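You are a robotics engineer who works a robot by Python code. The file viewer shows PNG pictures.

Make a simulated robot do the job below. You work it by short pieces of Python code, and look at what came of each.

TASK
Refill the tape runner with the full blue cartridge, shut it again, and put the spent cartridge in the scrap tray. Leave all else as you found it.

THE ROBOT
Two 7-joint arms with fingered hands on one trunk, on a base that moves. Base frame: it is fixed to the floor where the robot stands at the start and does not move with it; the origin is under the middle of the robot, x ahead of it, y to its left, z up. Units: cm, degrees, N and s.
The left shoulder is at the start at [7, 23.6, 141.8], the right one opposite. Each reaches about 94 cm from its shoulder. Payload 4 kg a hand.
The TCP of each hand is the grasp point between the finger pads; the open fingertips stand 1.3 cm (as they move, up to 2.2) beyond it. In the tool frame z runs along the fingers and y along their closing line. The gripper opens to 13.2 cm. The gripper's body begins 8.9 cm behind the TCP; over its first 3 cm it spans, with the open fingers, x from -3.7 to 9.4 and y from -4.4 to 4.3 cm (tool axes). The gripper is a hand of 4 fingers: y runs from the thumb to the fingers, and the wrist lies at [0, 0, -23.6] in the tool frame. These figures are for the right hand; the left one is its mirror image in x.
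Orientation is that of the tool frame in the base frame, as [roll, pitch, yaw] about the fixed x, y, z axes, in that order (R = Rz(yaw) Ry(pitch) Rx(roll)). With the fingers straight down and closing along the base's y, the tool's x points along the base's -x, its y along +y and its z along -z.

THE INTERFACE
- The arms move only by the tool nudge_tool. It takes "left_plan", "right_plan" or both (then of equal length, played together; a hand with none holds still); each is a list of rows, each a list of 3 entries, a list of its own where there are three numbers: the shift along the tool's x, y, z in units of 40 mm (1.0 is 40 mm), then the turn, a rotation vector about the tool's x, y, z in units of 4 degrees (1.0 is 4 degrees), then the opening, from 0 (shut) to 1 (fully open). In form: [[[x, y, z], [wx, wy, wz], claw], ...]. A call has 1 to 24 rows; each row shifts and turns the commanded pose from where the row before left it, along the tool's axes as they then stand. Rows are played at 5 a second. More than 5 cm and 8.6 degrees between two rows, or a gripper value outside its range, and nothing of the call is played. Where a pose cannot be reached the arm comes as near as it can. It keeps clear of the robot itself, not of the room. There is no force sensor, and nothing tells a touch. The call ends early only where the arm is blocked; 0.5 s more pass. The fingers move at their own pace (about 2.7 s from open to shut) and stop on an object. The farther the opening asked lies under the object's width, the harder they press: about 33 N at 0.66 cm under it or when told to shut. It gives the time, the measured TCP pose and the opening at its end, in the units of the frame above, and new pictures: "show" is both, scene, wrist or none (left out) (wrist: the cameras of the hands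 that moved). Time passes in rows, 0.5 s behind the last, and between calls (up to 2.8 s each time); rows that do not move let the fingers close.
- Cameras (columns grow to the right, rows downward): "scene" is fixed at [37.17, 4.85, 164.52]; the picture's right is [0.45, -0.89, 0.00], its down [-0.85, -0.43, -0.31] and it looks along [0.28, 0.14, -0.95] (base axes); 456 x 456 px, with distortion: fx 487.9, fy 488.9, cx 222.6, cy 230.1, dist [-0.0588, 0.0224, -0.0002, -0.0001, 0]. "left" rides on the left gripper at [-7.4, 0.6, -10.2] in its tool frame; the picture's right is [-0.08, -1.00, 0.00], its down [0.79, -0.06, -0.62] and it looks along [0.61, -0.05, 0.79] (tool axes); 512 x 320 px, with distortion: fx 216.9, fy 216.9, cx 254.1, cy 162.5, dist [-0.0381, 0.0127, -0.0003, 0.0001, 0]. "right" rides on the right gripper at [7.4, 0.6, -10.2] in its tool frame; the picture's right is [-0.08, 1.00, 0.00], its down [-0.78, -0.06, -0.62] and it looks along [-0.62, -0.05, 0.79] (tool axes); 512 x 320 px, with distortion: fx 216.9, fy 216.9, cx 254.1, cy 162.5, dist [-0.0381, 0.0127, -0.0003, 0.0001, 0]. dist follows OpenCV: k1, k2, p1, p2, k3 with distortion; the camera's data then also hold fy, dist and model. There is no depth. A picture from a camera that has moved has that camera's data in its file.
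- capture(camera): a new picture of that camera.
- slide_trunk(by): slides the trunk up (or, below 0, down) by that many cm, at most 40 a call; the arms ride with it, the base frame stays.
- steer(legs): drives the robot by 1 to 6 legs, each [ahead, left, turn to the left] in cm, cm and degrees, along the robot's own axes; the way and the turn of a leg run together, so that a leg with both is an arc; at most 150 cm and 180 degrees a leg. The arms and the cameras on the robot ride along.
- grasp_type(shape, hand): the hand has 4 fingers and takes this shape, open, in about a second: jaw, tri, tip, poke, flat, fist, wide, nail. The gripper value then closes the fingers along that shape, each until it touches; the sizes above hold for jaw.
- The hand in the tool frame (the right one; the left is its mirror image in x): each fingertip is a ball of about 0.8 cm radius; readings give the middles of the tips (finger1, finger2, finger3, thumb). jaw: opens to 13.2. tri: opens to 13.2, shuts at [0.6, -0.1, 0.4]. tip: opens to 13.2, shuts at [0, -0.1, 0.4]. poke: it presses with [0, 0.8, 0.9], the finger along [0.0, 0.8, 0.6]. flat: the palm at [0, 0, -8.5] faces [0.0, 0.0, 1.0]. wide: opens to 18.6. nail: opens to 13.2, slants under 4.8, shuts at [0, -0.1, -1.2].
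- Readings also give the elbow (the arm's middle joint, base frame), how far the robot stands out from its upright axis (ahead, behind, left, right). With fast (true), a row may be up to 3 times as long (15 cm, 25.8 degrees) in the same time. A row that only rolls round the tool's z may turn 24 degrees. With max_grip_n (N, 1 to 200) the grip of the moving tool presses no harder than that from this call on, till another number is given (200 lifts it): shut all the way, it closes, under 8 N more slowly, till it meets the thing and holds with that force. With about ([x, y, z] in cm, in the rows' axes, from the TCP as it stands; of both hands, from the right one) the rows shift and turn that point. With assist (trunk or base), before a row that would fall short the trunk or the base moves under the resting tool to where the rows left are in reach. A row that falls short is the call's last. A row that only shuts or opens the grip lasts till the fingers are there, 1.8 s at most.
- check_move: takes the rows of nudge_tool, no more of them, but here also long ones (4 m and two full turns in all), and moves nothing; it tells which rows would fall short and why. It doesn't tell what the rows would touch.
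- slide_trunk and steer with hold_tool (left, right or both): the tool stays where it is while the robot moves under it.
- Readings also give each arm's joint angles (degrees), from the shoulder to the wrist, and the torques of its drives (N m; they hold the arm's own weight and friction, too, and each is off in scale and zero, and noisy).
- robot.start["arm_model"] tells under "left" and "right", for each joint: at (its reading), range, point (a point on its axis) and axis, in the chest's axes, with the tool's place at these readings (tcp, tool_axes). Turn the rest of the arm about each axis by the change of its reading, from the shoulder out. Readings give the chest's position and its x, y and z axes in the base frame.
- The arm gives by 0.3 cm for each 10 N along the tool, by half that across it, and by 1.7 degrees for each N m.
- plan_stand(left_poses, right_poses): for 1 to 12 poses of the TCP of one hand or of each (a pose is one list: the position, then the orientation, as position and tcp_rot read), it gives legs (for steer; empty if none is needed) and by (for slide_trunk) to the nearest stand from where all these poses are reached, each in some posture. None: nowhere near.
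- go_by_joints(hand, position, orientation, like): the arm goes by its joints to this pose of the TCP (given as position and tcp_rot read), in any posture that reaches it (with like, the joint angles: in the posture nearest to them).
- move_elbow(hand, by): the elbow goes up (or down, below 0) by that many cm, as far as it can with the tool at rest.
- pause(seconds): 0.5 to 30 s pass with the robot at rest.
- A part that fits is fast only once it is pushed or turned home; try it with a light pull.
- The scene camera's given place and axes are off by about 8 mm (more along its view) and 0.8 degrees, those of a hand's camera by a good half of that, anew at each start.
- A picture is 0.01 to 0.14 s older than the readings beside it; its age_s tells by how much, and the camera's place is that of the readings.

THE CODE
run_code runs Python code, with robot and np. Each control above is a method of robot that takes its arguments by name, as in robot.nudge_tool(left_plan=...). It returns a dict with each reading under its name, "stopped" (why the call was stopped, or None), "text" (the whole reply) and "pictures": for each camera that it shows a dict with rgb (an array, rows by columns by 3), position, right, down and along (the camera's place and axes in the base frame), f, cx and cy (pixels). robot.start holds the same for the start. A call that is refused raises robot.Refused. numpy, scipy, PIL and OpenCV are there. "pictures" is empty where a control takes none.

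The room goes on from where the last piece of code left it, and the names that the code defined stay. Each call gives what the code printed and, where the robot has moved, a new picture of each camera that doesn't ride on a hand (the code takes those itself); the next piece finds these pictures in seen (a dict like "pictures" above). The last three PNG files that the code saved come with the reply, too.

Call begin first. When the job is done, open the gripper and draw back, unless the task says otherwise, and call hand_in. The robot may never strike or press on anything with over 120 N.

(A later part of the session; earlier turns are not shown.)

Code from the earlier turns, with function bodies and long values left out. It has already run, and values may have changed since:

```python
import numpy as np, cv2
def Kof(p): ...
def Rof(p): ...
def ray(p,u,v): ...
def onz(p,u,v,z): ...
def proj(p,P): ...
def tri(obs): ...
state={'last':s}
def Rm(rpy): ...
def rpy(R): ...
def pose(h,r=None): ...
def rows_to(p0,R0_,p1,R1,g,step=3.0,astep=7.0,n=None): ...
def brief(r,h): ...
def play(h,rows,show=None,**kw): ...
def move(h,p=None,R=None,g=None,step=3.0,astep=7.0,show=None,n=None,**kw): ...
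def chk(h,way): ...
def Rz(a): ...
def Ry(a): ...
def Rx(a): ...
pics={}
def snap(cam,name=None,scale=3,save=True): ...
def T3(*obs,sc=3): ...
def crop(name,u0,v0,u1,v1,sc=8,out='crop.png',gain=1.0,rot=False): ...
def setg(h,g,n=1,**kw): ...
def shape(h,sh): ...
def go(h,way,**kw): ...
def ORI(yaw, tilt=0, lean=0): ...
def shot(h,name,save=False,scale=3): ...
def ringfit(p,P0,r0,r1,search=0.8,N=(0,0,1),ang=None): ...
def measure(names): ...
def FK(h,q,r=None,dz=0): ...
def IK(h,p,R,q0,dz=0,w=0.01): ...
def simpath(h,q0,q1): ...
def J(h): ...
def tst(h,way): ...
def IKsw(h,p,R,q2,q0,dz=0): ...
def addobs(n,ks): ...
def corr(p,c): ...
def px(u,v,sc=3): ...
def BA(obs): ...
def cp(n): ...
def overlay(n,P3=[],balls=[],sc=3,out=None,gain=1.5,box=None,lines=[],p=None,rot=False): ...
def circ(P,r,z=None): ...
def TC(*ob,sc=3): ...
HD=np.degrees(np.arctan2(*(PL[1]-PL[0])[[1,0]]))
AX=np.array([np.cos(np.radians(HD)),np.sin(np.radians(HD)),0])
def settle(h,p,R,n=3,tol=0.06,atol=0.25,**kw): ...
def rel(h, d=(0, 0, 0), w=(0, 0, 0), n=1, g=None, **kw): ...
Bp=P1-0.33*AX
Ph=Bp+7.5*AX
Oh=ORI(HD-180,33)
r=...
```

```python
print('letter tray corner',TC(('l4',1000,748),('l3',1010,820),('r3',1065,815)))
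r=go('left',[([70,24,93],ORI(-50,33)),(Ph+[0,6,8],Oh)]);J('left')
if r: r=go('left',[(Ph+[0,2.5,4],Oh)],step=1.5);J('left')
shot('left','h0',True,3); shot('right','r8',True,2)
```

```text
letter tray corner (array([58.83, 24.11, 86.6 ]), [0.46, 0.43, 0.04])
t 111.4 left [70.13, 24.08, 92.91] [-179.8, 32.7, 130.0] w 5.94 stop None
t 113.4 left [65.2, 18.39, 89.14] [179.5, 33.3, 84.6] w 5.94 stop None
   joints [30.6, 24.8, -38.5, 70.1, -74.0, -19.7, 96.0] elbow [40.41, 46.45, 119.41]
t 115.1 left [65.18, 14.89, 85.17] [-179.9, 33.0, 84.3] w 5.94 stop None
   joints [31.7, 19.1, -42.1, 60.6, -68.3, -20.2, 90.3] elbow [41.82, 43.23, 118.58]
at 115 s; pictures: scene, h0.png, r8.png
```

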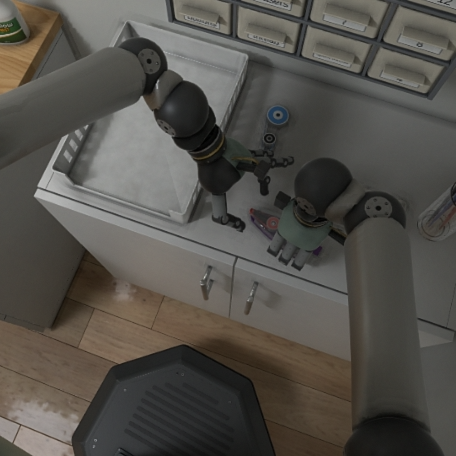

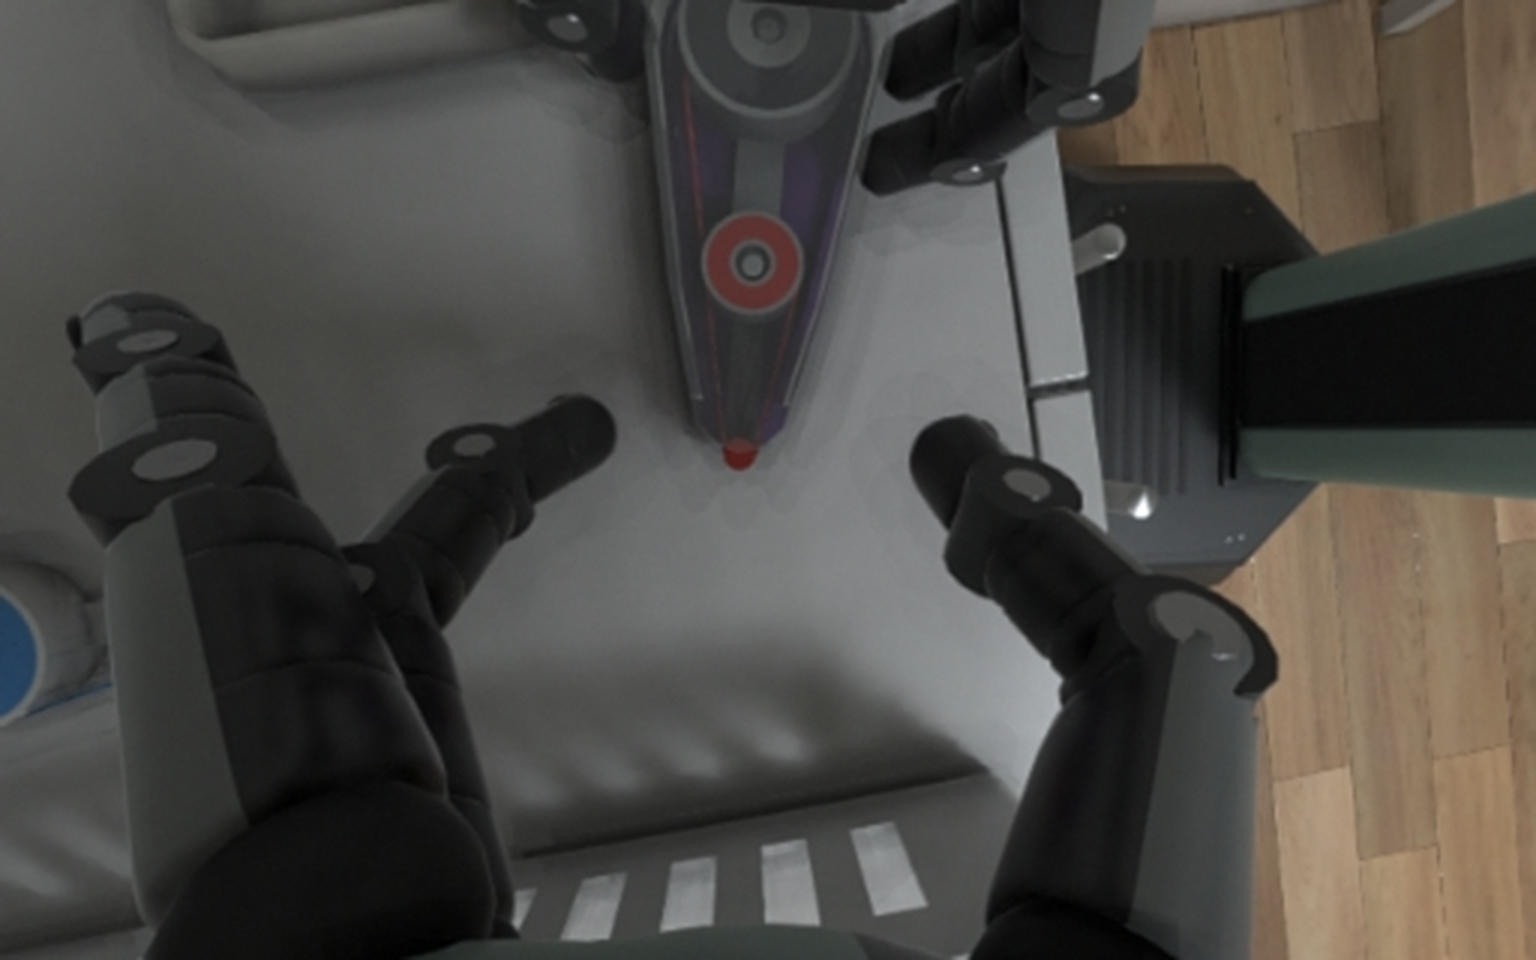

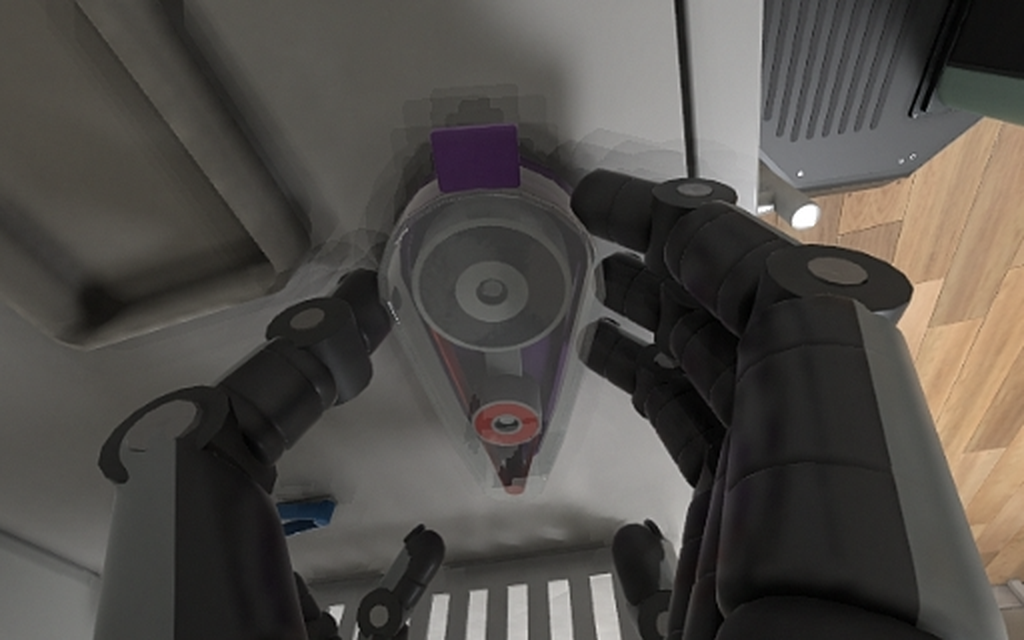

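```python
p=cp('h0')
uv,Sm,c=ringfit(p,Bp+5.41*AX,0.45,1.15,0.6);print(Sm,c)
print('big',onz(p,*px(768,26),82.43),'tip',onz(p,*px(739,455),82.05))
for u,v in [(696,418),(785,418),(722,446),(758,448),(693,395),(790,398)]: print(onz(p,*px(u,v),81.2))
p=cp('r8')
print(ringfit(p,Bp,0.5,2.1,0.5),ringfit(p,Bp+5.41*AX,0.5,1.15,0.5))
```

```text
[65.22 10.36 82.42] 0.014723889413649037
big [64.68  5.02 82.43] tip [65.7  14.89 82.05]
[66.77 13.93 81.2 ]
[64.48 14.01 81.2 ]
[66.13 14.67 81.2 ]
[65.2  14.76 81.2 ]
[66.82 13.34 81.2 ]
[64.33 13.5  81.2 ]
(array([245.39, 146.06]), array([64.68,  5.21, 82.42]), np.float64(0.249070445916429)) (array([252.89, 211.82]), array([65.21, 10.61, 82.42]), np.float64(0.40138075114274263))
at 115 s; pictures: none, as the robot has not moved
```

```python
Bp=np.array([64.68,5.05,82.43]);HD2=84.2;AX=np.array([np.cos(np.radians(HD2)),np.sin(np.radians(HD2)),0])
Oh=ORI(HD2-180,34);Ph=Bp+8.05*AX;Ph[2]=81.25
setg('left',0.36)
r=go('left',[(Ph+[0,0,1.2],Oh)],step=1.0);J('left')
shot('left','h1',True,3); shot('right','r9',True,3)
def tipsw(h):
    P,R=pose(h); return np.array([P+R@np.array(t) for t in state['last'][h+'_fingertips']])
print(tipsw('left'))
```

```text
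left g 0.36 w 4.59 [[-2.33, 9.72, -0.84], [-0.02, 3.06, 0.5], [2.35, 9.91, -1.03], [-0.01, -3.37, 0.44]] [65.18, 14.89, 85.17] None
t 117.4 left [65.47, 13.22, 82.57] [179.8, 33.5, 84.2] w 4.72 stop None
   joints [33.0, 15.1, -44.1, 51.9, -64.1, -18.3, 85.0] elbow [42.35, 40.78, 118.52]
[[75.56 11.06 84.83]
 [68.64 12.55 82.21]
 [75.76 14.6  82.14]
 [62.09 13.3  82.2 ]]
at 117 s; pictures: scene, h1.png, r9.png
```

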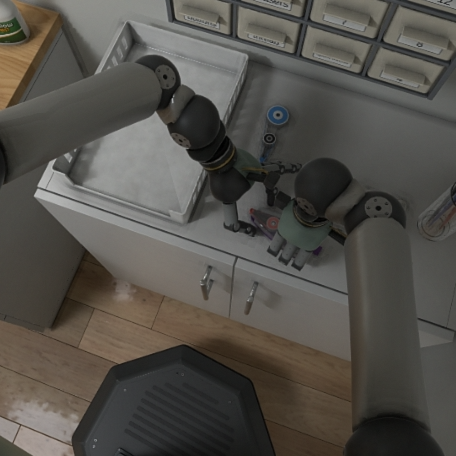

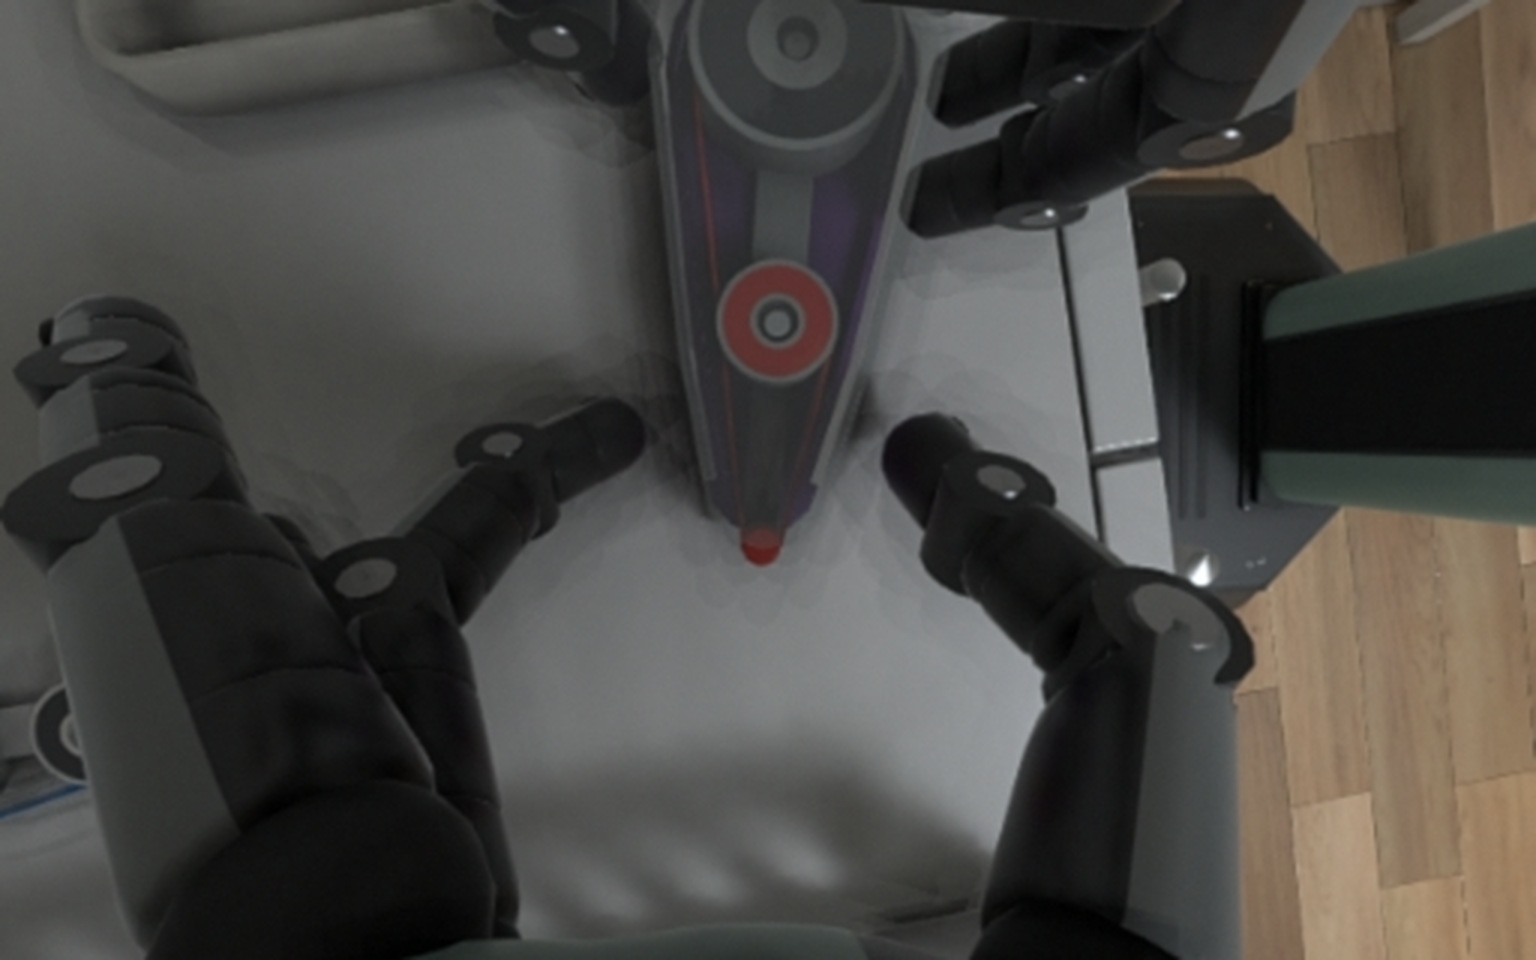

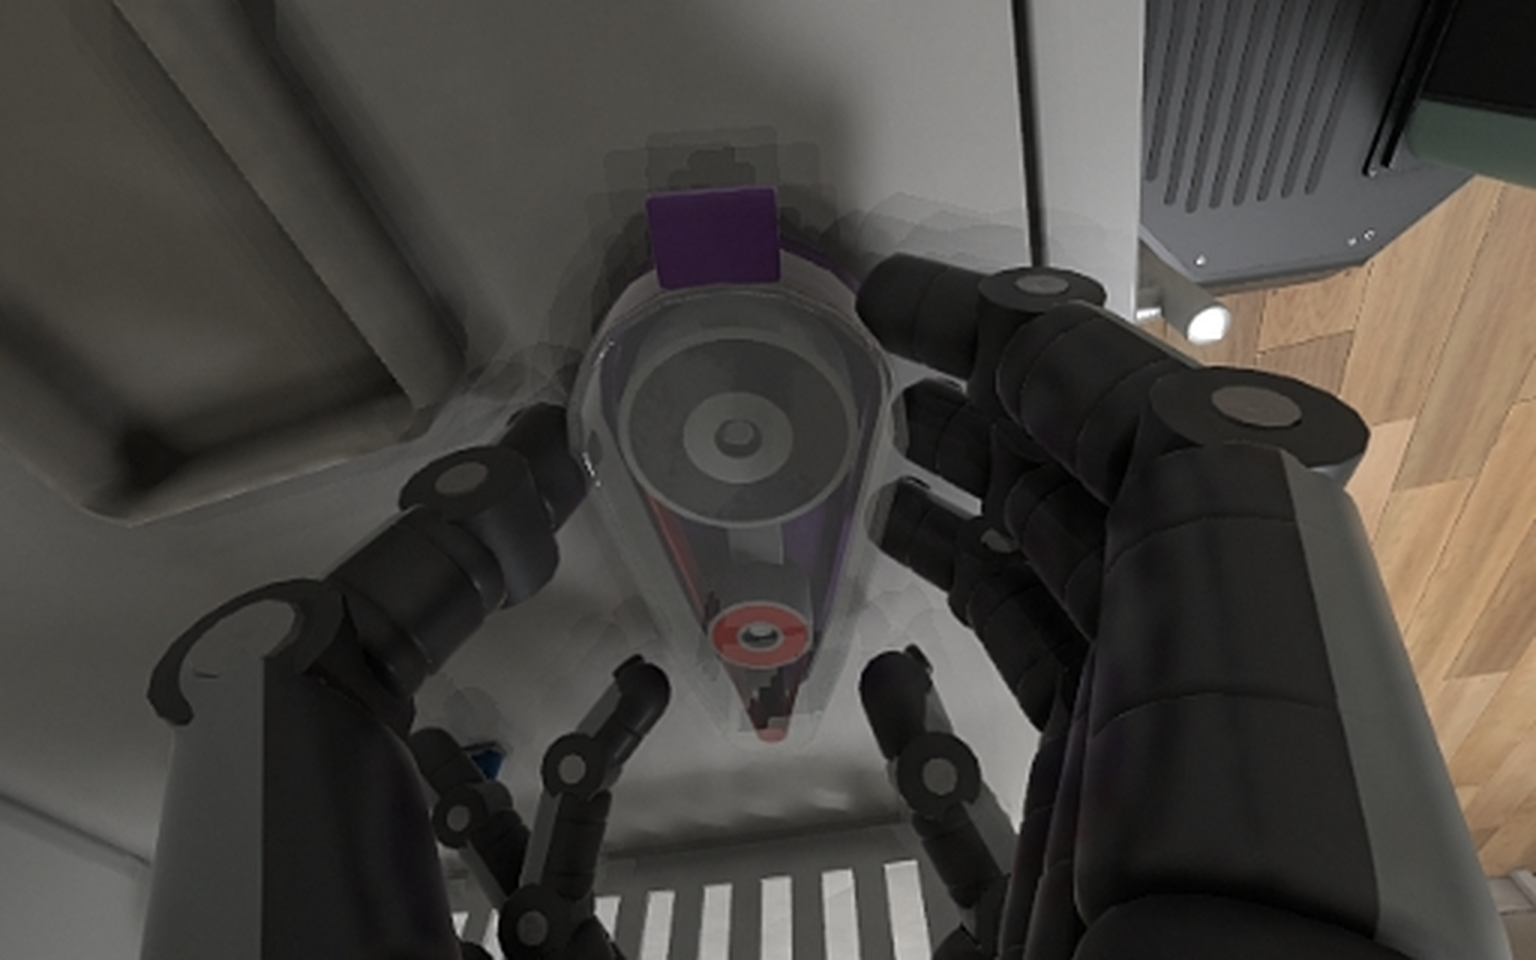

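```python
def relw(h,d,n=1,w=(0,0,0),**kw):
    P,R=pose(h); return rel(h,R.T@np.array(d,float),R.T@np.array(w,float),n=n,**kw)
def TQ(h): print('    tq',state['last'][h+'_joint torques'])
TQ('left')
for dz in (0.6,0.3,0.2,0.15,0.15):
    relw('left',(0,-0.02,-dz),n=2);TQ('left'); print('    ',tipsw('left')[1:,2],state['last']['left_fingertips'][1:])
shot('left','h2',True,3); shot('right','r10',True,3)
```

```text
tq [19.47, -0.03, 6.2, 6.18, 0.06, 0.26, 0.06]
t 118.1 left [65.52, 13.19, 81.9] [179.8, 33.5, 84.2] w 4.72 stop None
    tq [20.06, -1.1, 5.88, 6.09, 0.07, 0.36, -0.03]
     [81.54 81.47 81.53] [[-0.09, 3.22, 0.5], [2.25, 10.1, -0.94], [-0.01, -3.37, 0.44]]
t 118.8 left [65.54, 13.13, 81.64] [179.8, 33.5, 84.2] w 4.72 stop None
    tq [19.82, -0.47, 5.38, 5.25, 0.09, 0.39, -0.05]
     [81.28 81.21 81.27] [[-0.09, 3.22, 0.5], [2.25, 10.1, -0.94], [-0.01, -3.37, 0.44]]
t 119.4 left [65.65, 13.11, 81.6] [179.8, 33.5, 84.2] w 4.76 stop None
    tq [19.62, -0.87, 5.39, 5.26, 0.29, 0.23, -0.06]
     [81.24 81.17 81.23] [[-0.09, 3.22, 0.5], [2.25, 10.1, -0.94], [-0.01, -3.37, 0.44]]
t 120.2 left [65.65, 13.09, 81.56] [-179.8, 33.6, 84.3] w 4.79 stop None
    tq [18.4, -1.37, 4.65, 4.22, 0.32, -0.08, -0.08]
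     [81.18 81.07 81.21] [[-0.09, 3.22, 0.5], [2.25, 10.1, -0.94], [-0.01, -3.37, 0.44]]
t 120.8 left [65.62, 13.09, 81.56] [-179.7, 33.7, 84.4] w 4.8 stop None
    tq [16.81, -0.53, 4.23, 3.8, 0.12, -0.39, -0.1]
     [81.18 81.05 81.34] [[-0.09, 3.22, 0.5], [2.25, 10.1, -0.94], [0.01, -3.26, 0.27]]
at 121 s; pictures: scene, h2.png, r10.png
```

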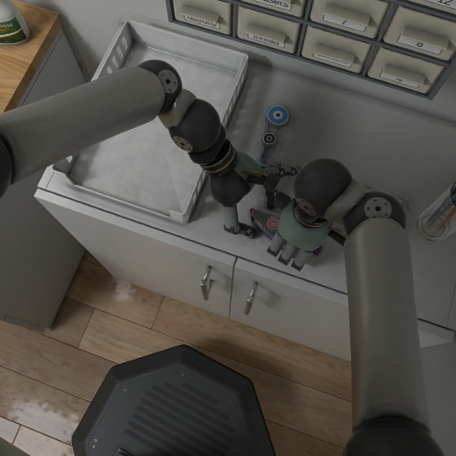

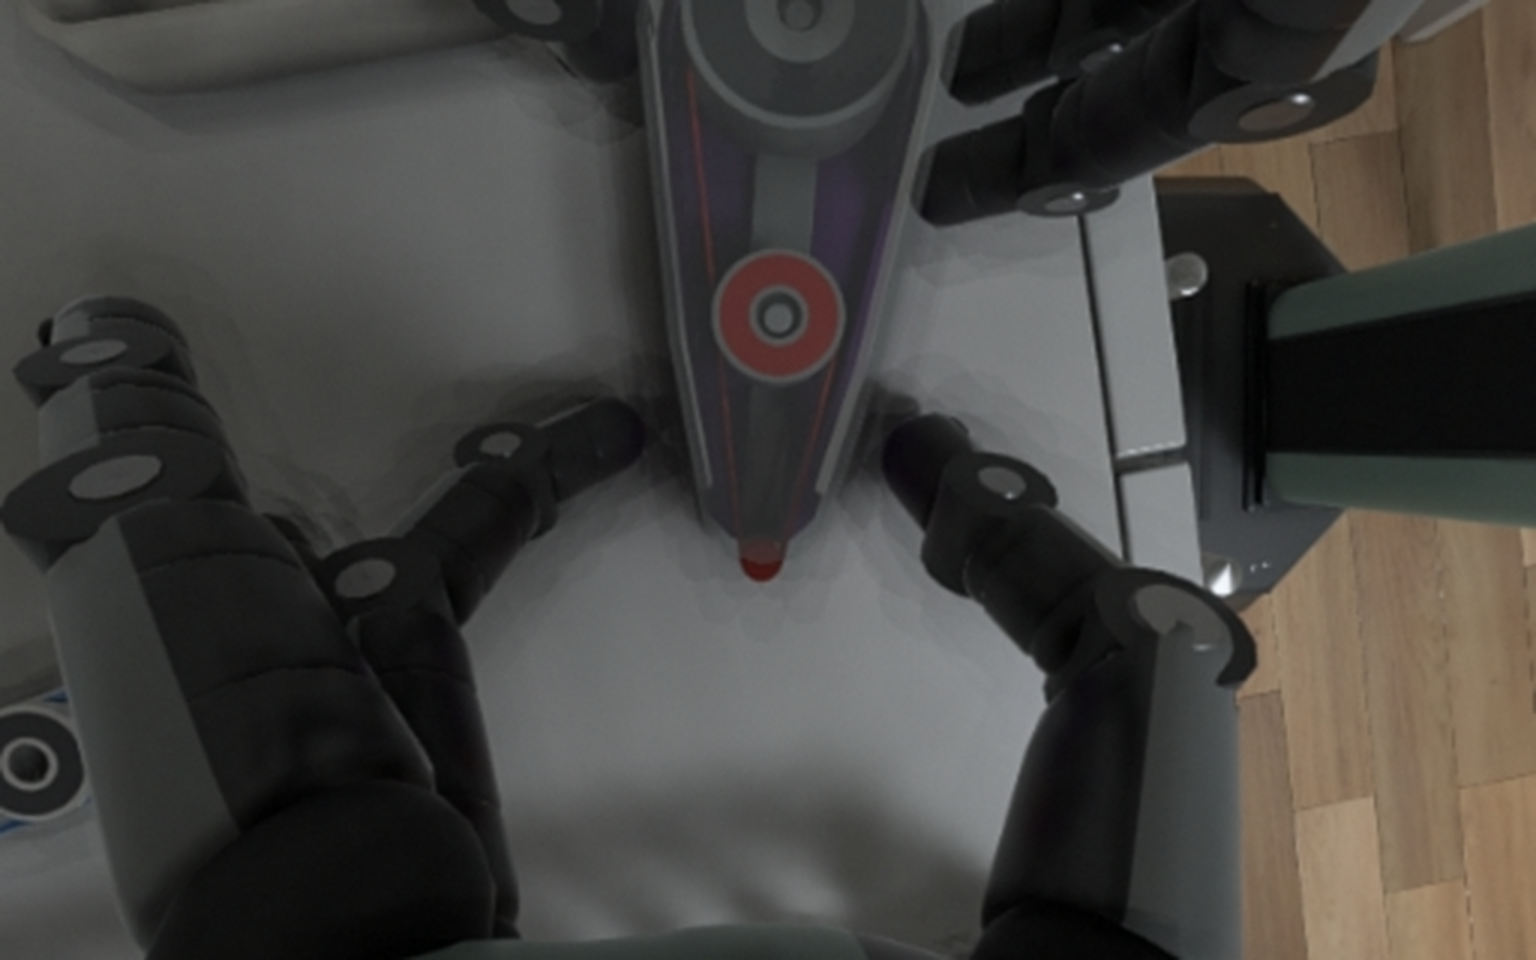

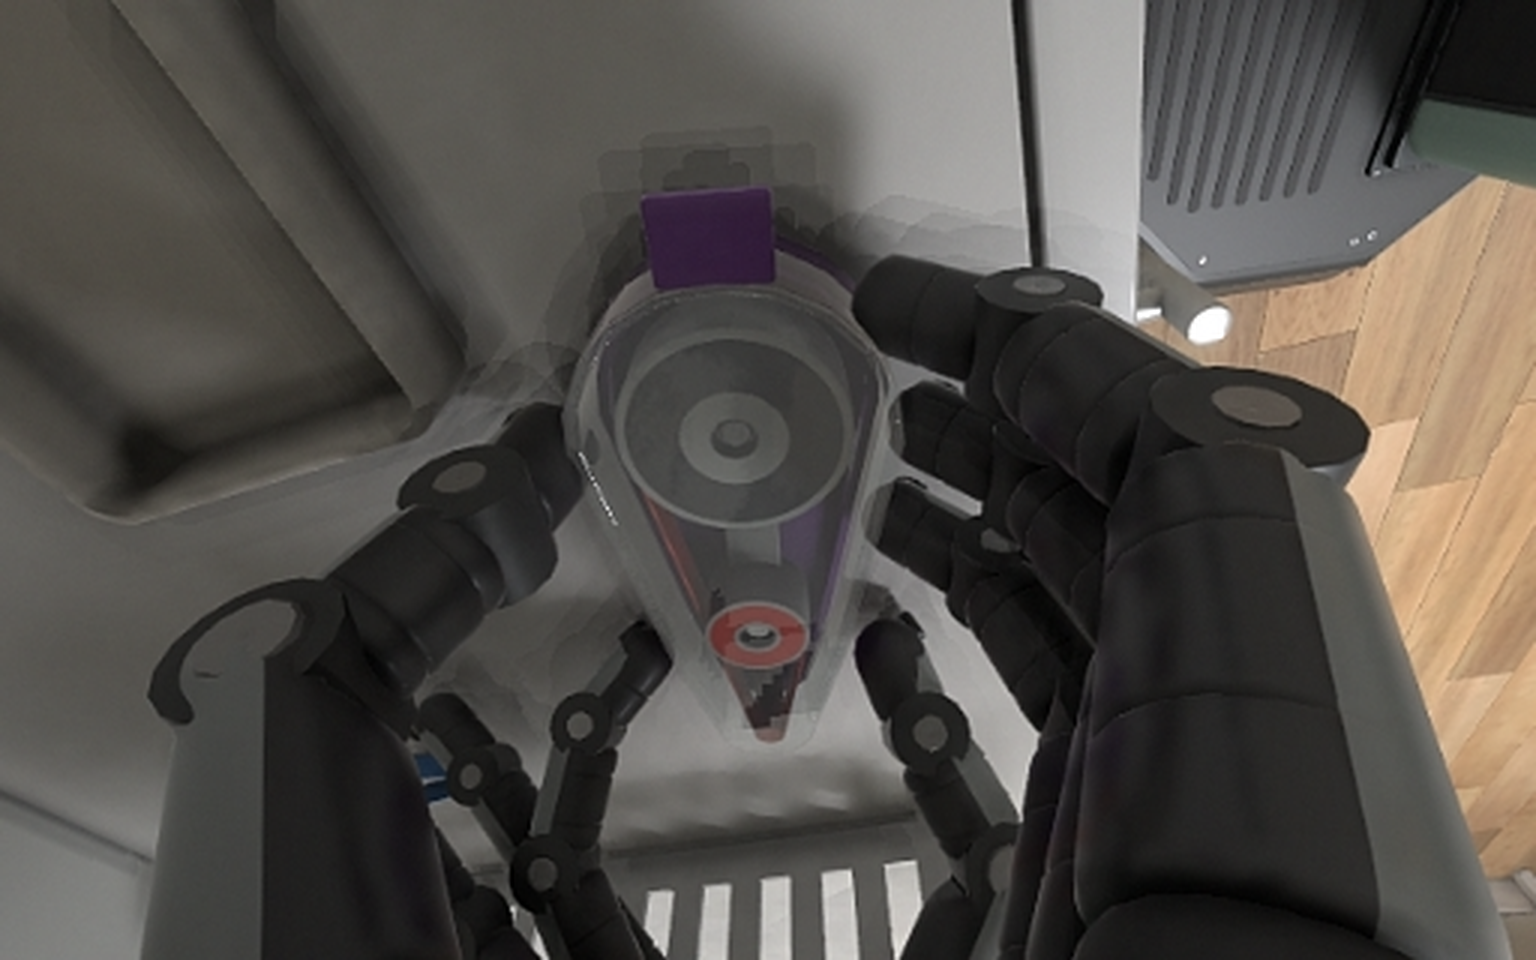

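```python
relw('left',(-0.1,0,0.45),n=2);TQ('left');print(tipsw('left'))
shot('left','h3'); shot('right','r11')
def solve2(n,Pb,Ps,r=(0.5,0.5)):
    p=cp(n);a=ringfit(p,Pb,r[0],2.1,0.5);b=ringfit(p,Ps,r[1],1.15,0.5);return a,b
print(solve2('r11',Bp+[0,.2,0],Bp+5.41*AX+[0,.2,0]))
p=cp('h3');print(ringfit(p,Bp+5.41*AX,0.45,1.15,0.6))
T=tipsw('left')
overlay('r11',balls=[(T[1],0.8),(T[3],0.95),(T[2],0.8)],sc=6,box=(130,170,350,300),gain=2.2)
overlay('h3',lines=[circ(ringfit(p,Bp+5.41*AX,0.45,1.15,0.6)[1],1.2)],balls=[(T[1],0.8),(T[3],0.95)],sc=6,box=(150,60,370,210),gain=2.2)
```

```text
t 121.5 left [65.35, 13.17, 81.5] [-179.9, 33.5, 84.3] w 4.79 stop None
    tq [18.75, -0.42, 6.05, 5.84, 0.07, 0.07, -0.02]
[[75.45 10.99 83.71]
 [68.52 12.5  81.13]
 [75.64 14.54 81.03]
 [62.   13.28 81.22]]
((array([244.65, 146.33]), array([64.74,  5.22, 82.43]), np.float64(0.2777512803621086)), (array([252.24, 212.06]), array([65.3 , 10.66, 82.43]), np.float64(0.3835858450250642)))
(array([257.01, 104.73]), array([65.3 , 10.43, 82.43]), np.float64(0.012908595933940907))
at 122 s; pictures: scene, r11_o.png, h3_o.png
```

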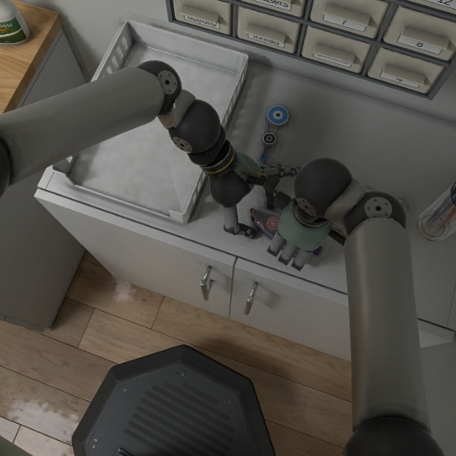

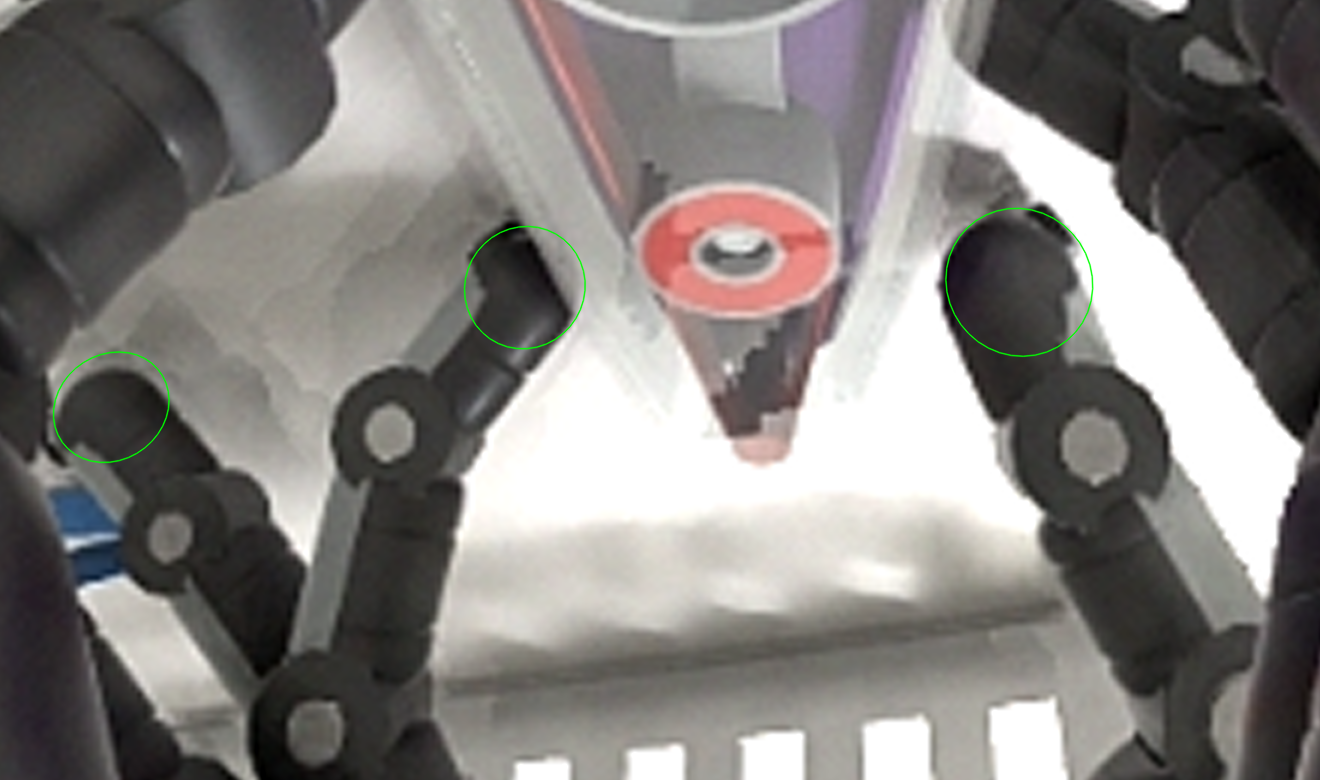

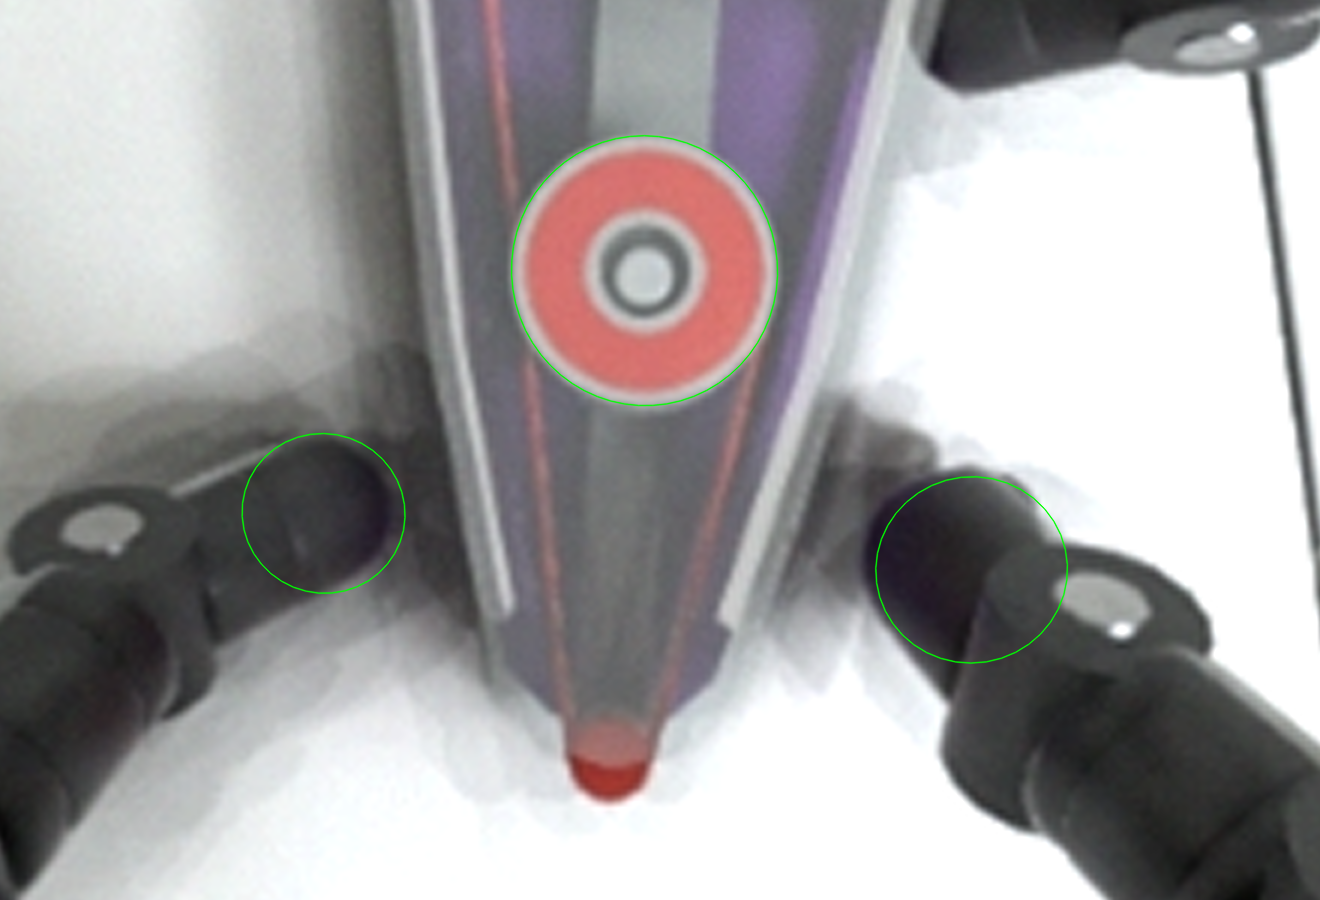

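```python
setg('right',0.0,n=2,max_grip_n=30)
Z=np.array([0,0,1.]);NX=np.cross(AX,Z);th=3.5
relw('right',np.radians(th)*(-2.35*AX+3.1*Z),n=4,w=NX*th);TQ('right')
shot('left','h4',True,3)
p=cp('h4');print(ringfit(p,Bp+5.3*AX+[0,0,0.5],0.45,1.15,0.6))
```

```text
right g 0.0 w 4.81 [[2.33, 2.67, 0.47], [0.04, 3.24, 0.47], [-2.29, 2.88, 0.45], [-0.02, -3.51, 0.39]] [64.52, 5.47, 82.29] None
t 123.3 right [64.57, 5.28, 82.67] [-179.5, 3.3, -95.1] w 4.81 stop None
    tq [13.22, -2.62, 3.14, 7.99, -0.09, 0.16, 0.17]
(array([257.48, 100.24]), array([65.28, 10.31, 82.93]), np.float64(0.014778869225457038))
at 123 s; pictures: scene, h4.png
```

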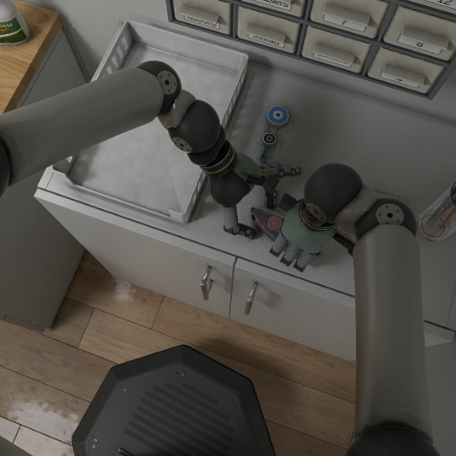

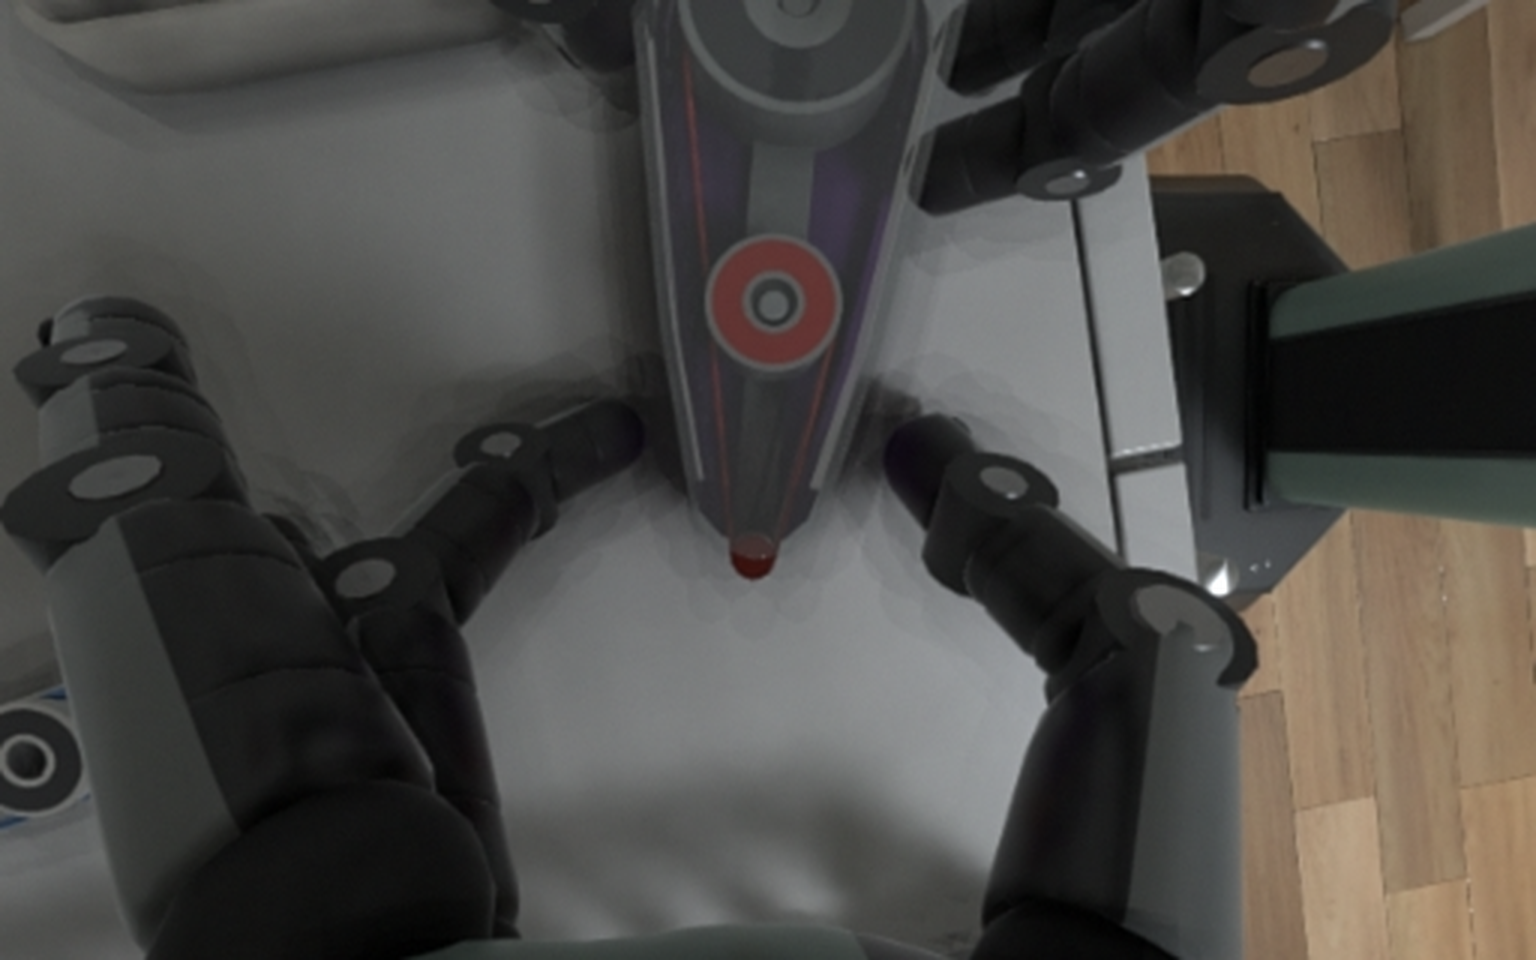

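```python
relw('left',(0.06,-0.1,0.06),n=1)
setg('left',0.0,n=8,max_grip_n=30);TQ('left');TQ('right')
shot('left','h5',True,3); shot('right','r12',True,3);print(tipsw('left'))
```

```text
t 123.7 left [65.52, 12.99, 81.61] [-179.9, 33.4, 84.4] w 4.83 stop None
left g 0.0 w 2.48 [[-2.24, 8.27, 0.24], [-0.02, 1.97, 0.4], [2.26, 8.95, -0.23], [-0.02, -2.07, 0.34]] [65.58, 12.87, 81.57] None
    tq [17.51, -1.49, 5.44, 6.01, -0.1, 0.37, 0.14]
    tq [11.74, -4.2, 2.16, 7.98, -0.27, 0.41, 0.14]
[[73.61 10.08 82.66]
 [67.52 12.44 81.26]
 [74.69 14.   80.56]
 [63.5  12.87 81.29]]
at 127 s; pictures: scene, h5.png, r12.png
```

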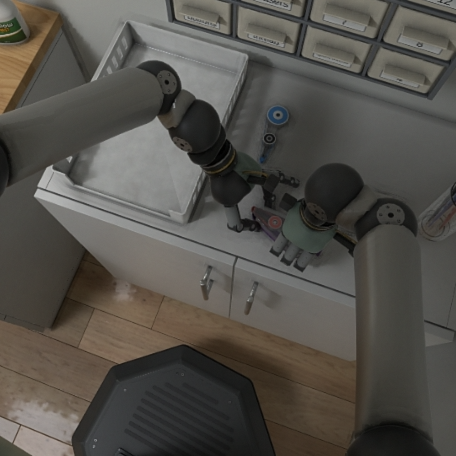

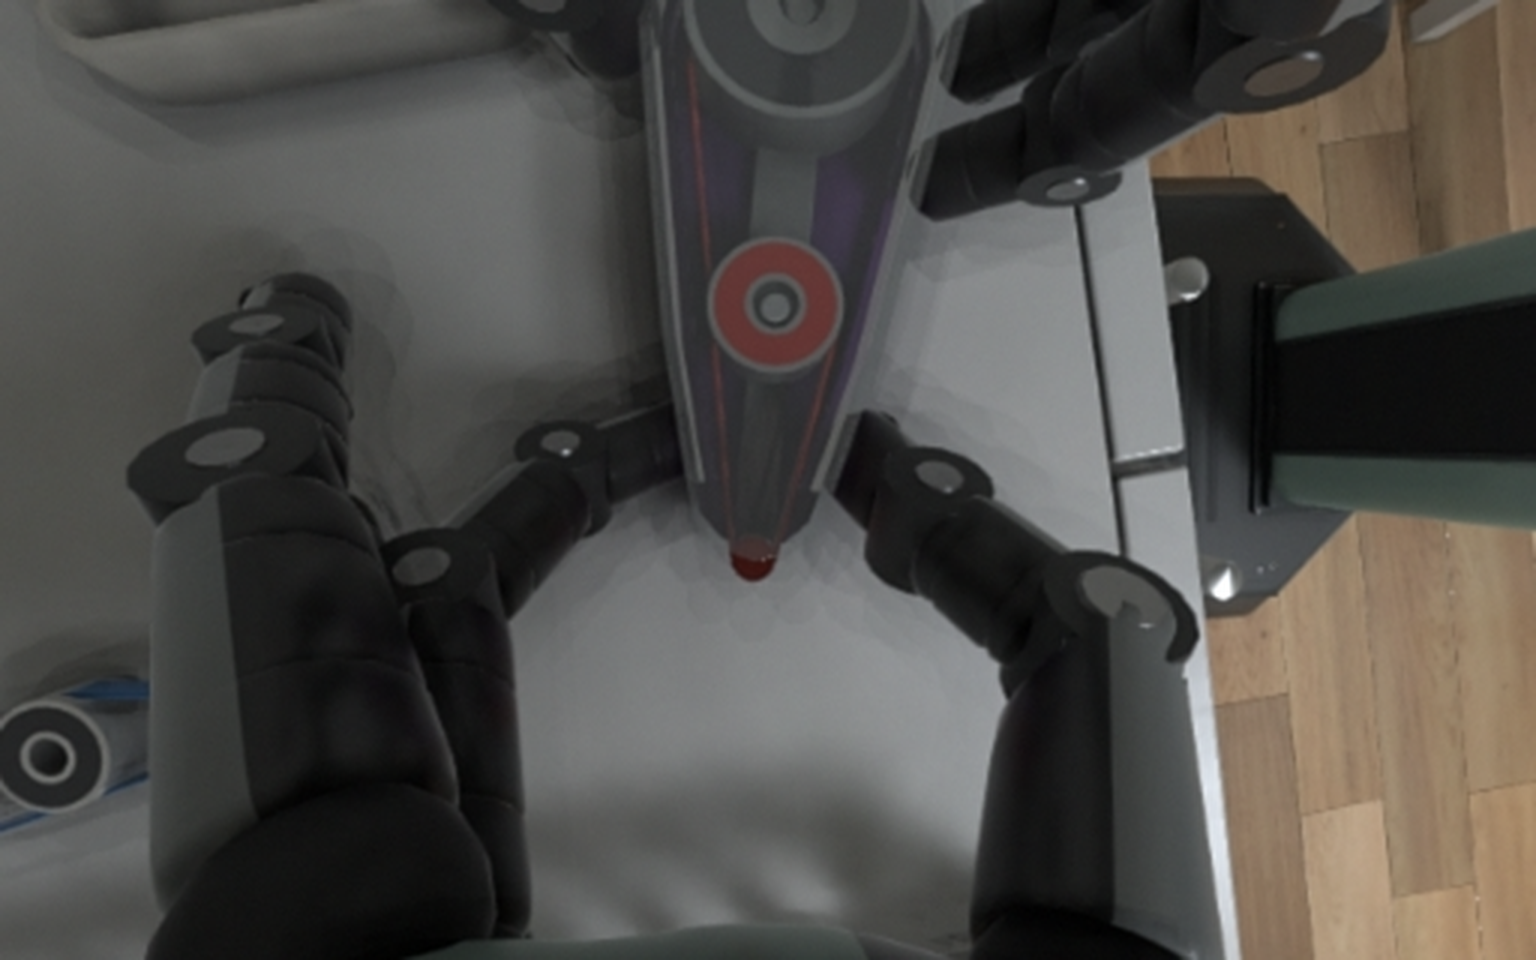

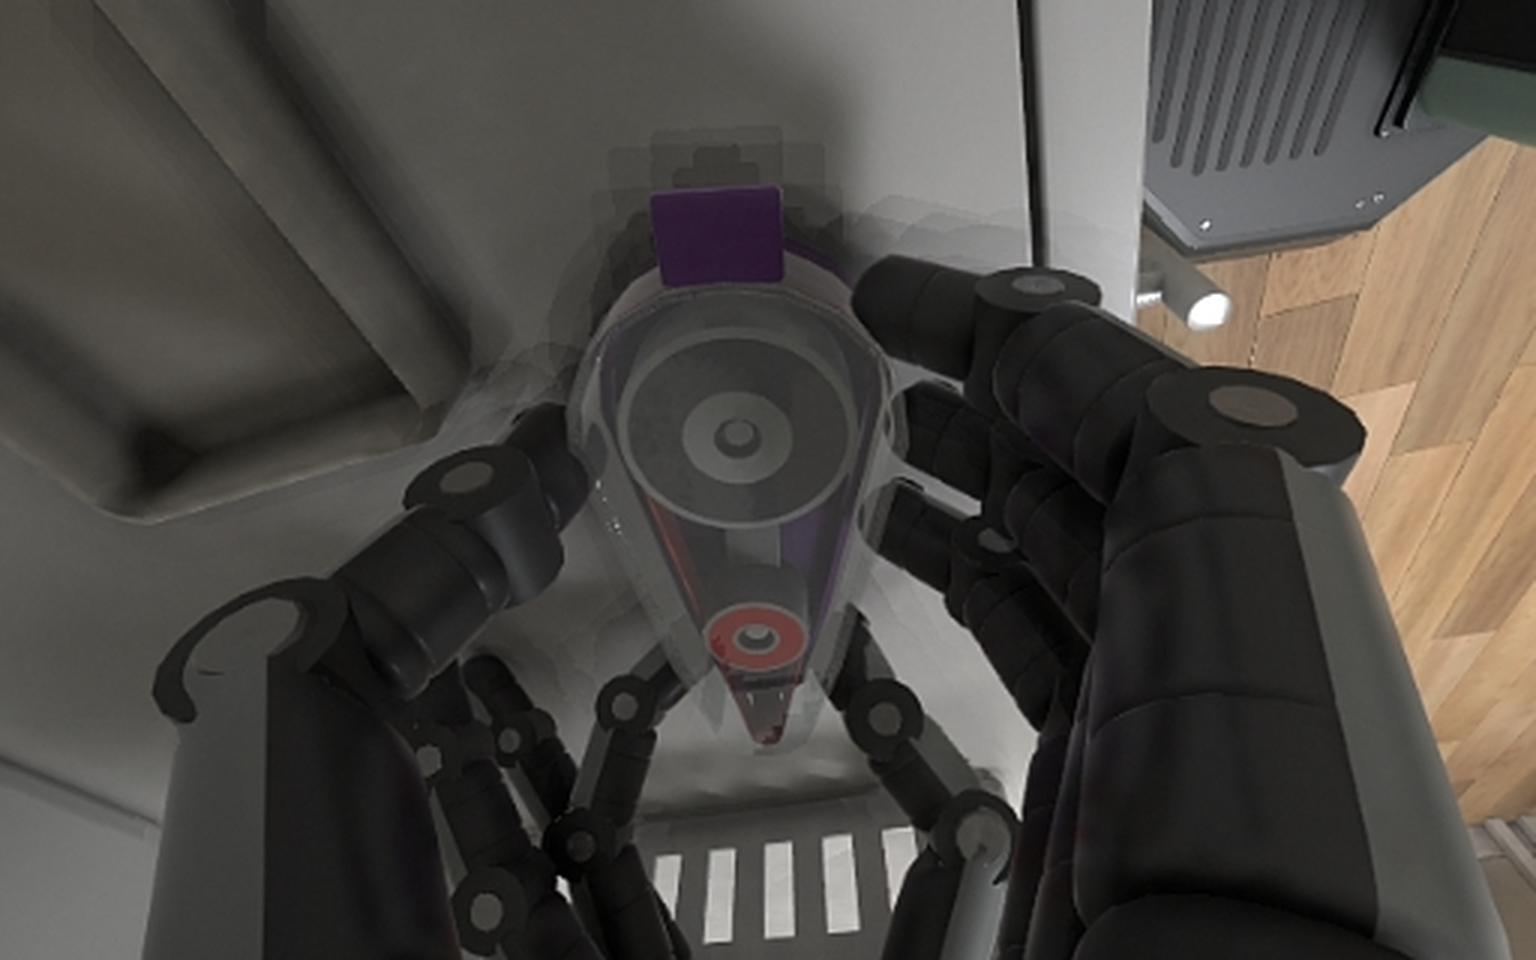

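```python
def tabpos(n):
    a=pics[n]['rgb'].astype(float)[30:130,190:290];m=((a[...,0]-a[...,1])>12)&((a[...,2]-a[...,1])>20)
    m=cv2.morphologyEx(m.astype(np.uint8),cv2.MORPH_OPEN,np.ones((5,5),np.uint8))
    k,l,st,ce=cv2.connectedComponentsWithStats(m);i=1+np.argmax(st[1:,4]);return ce[i]+[190,30],st[i,4]
def redpos(n,box):
    a=pics[n]['rgb'].astype(float)[box[1]:box[3],box[0]:box[2]];m=((a[...,0]-a[...,1])>25)&((a[...,0]-a[...,2])>25)
    k,l,st,ce=cv2.connectedComponentsWithStats(m.astype(np.uint8));i=1+np.argmax(st[1:,4]);return ce[i]+box[:2],st[i,4]
print(tabpos('r12'),redpos('r12',[200,170,300,230]),redpos('h5',[220,50,300,140]))
for i in range(3):
    rel('right',(0,0,-0.3),n=2);TQ('right');TQ('left')
    shot('left','h6');shot('right','r13')
    print(tabpos('r13'),redpos('r13',[200,170,300,230]),redpos('h6',[220,50,300,140]),state['last']['left_position'],state['last']['left_gripper_width'])
shot('left','h6',True,3); shot('right','r13',True,3)
```

```text
(array([239.15,  77.93]), np.int32(1178)) (array([251.6 , 212.19]), np.int32(359)) (array([258.16, 100.82]), np.int32(917))
t 127.5 right [64.68, 5.28, 82.8] [-179.7, 3.2, -95.1] w 4.81 stop None
    tq [12.38, -5.32, 2.0, 8.64, -0.38, 0.37, 0.13]
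    tq [18.03, -1.53, 5.3, 5.35, -0.09, 0.42, 0.12]
(array([238.99,  78.45]), np.int32(1175)) (array([251.26, 210.86]), np.int32(351)) (array([258.24, 101.28]), np.int32(907)) [65.56, 12.87, 81.59] 2.48
t 128.3 right [64.62, 5.2, 83.15] [-180.0, 3.5, -95.2] w 4.81 stop None
    tq [13.35, -4.97, 2.29, 8.0, -0.16, 0.39, 0.15]
    tq [17.5, -2.21, 5.03, 5.43, -0.34, 0.27, 0.13]
(array([238.92,  78.04]), np.int32(1205)) (array([251.53, 206.32]), np.int32(342)) (array([257.95, 101.25]), np.int32(943)) [65.57, 12.85, 81.58] 2.48
t 129.0 right [64.56, 5.24, 83.47] [-179.9, 3.6, -95.1] w 4.81 stop None
    tq [12.58, -3.83, 2.64, 8.02, -0.13, 0.07, 0.19]
    tq [17.26, -1.39, 5.26, 5.3, -0.27, 0.18, 0.15]
(array([238.99,  78.11]), np.int32(1200)) (array([250.72, 200.38]), np.int32(342)) (array([257.76, 100.77]), np.int32(906)) [65.57, 12.82, 81.58] 2.48
at 129 s; pictures: scene, h6.png, r13.png
```

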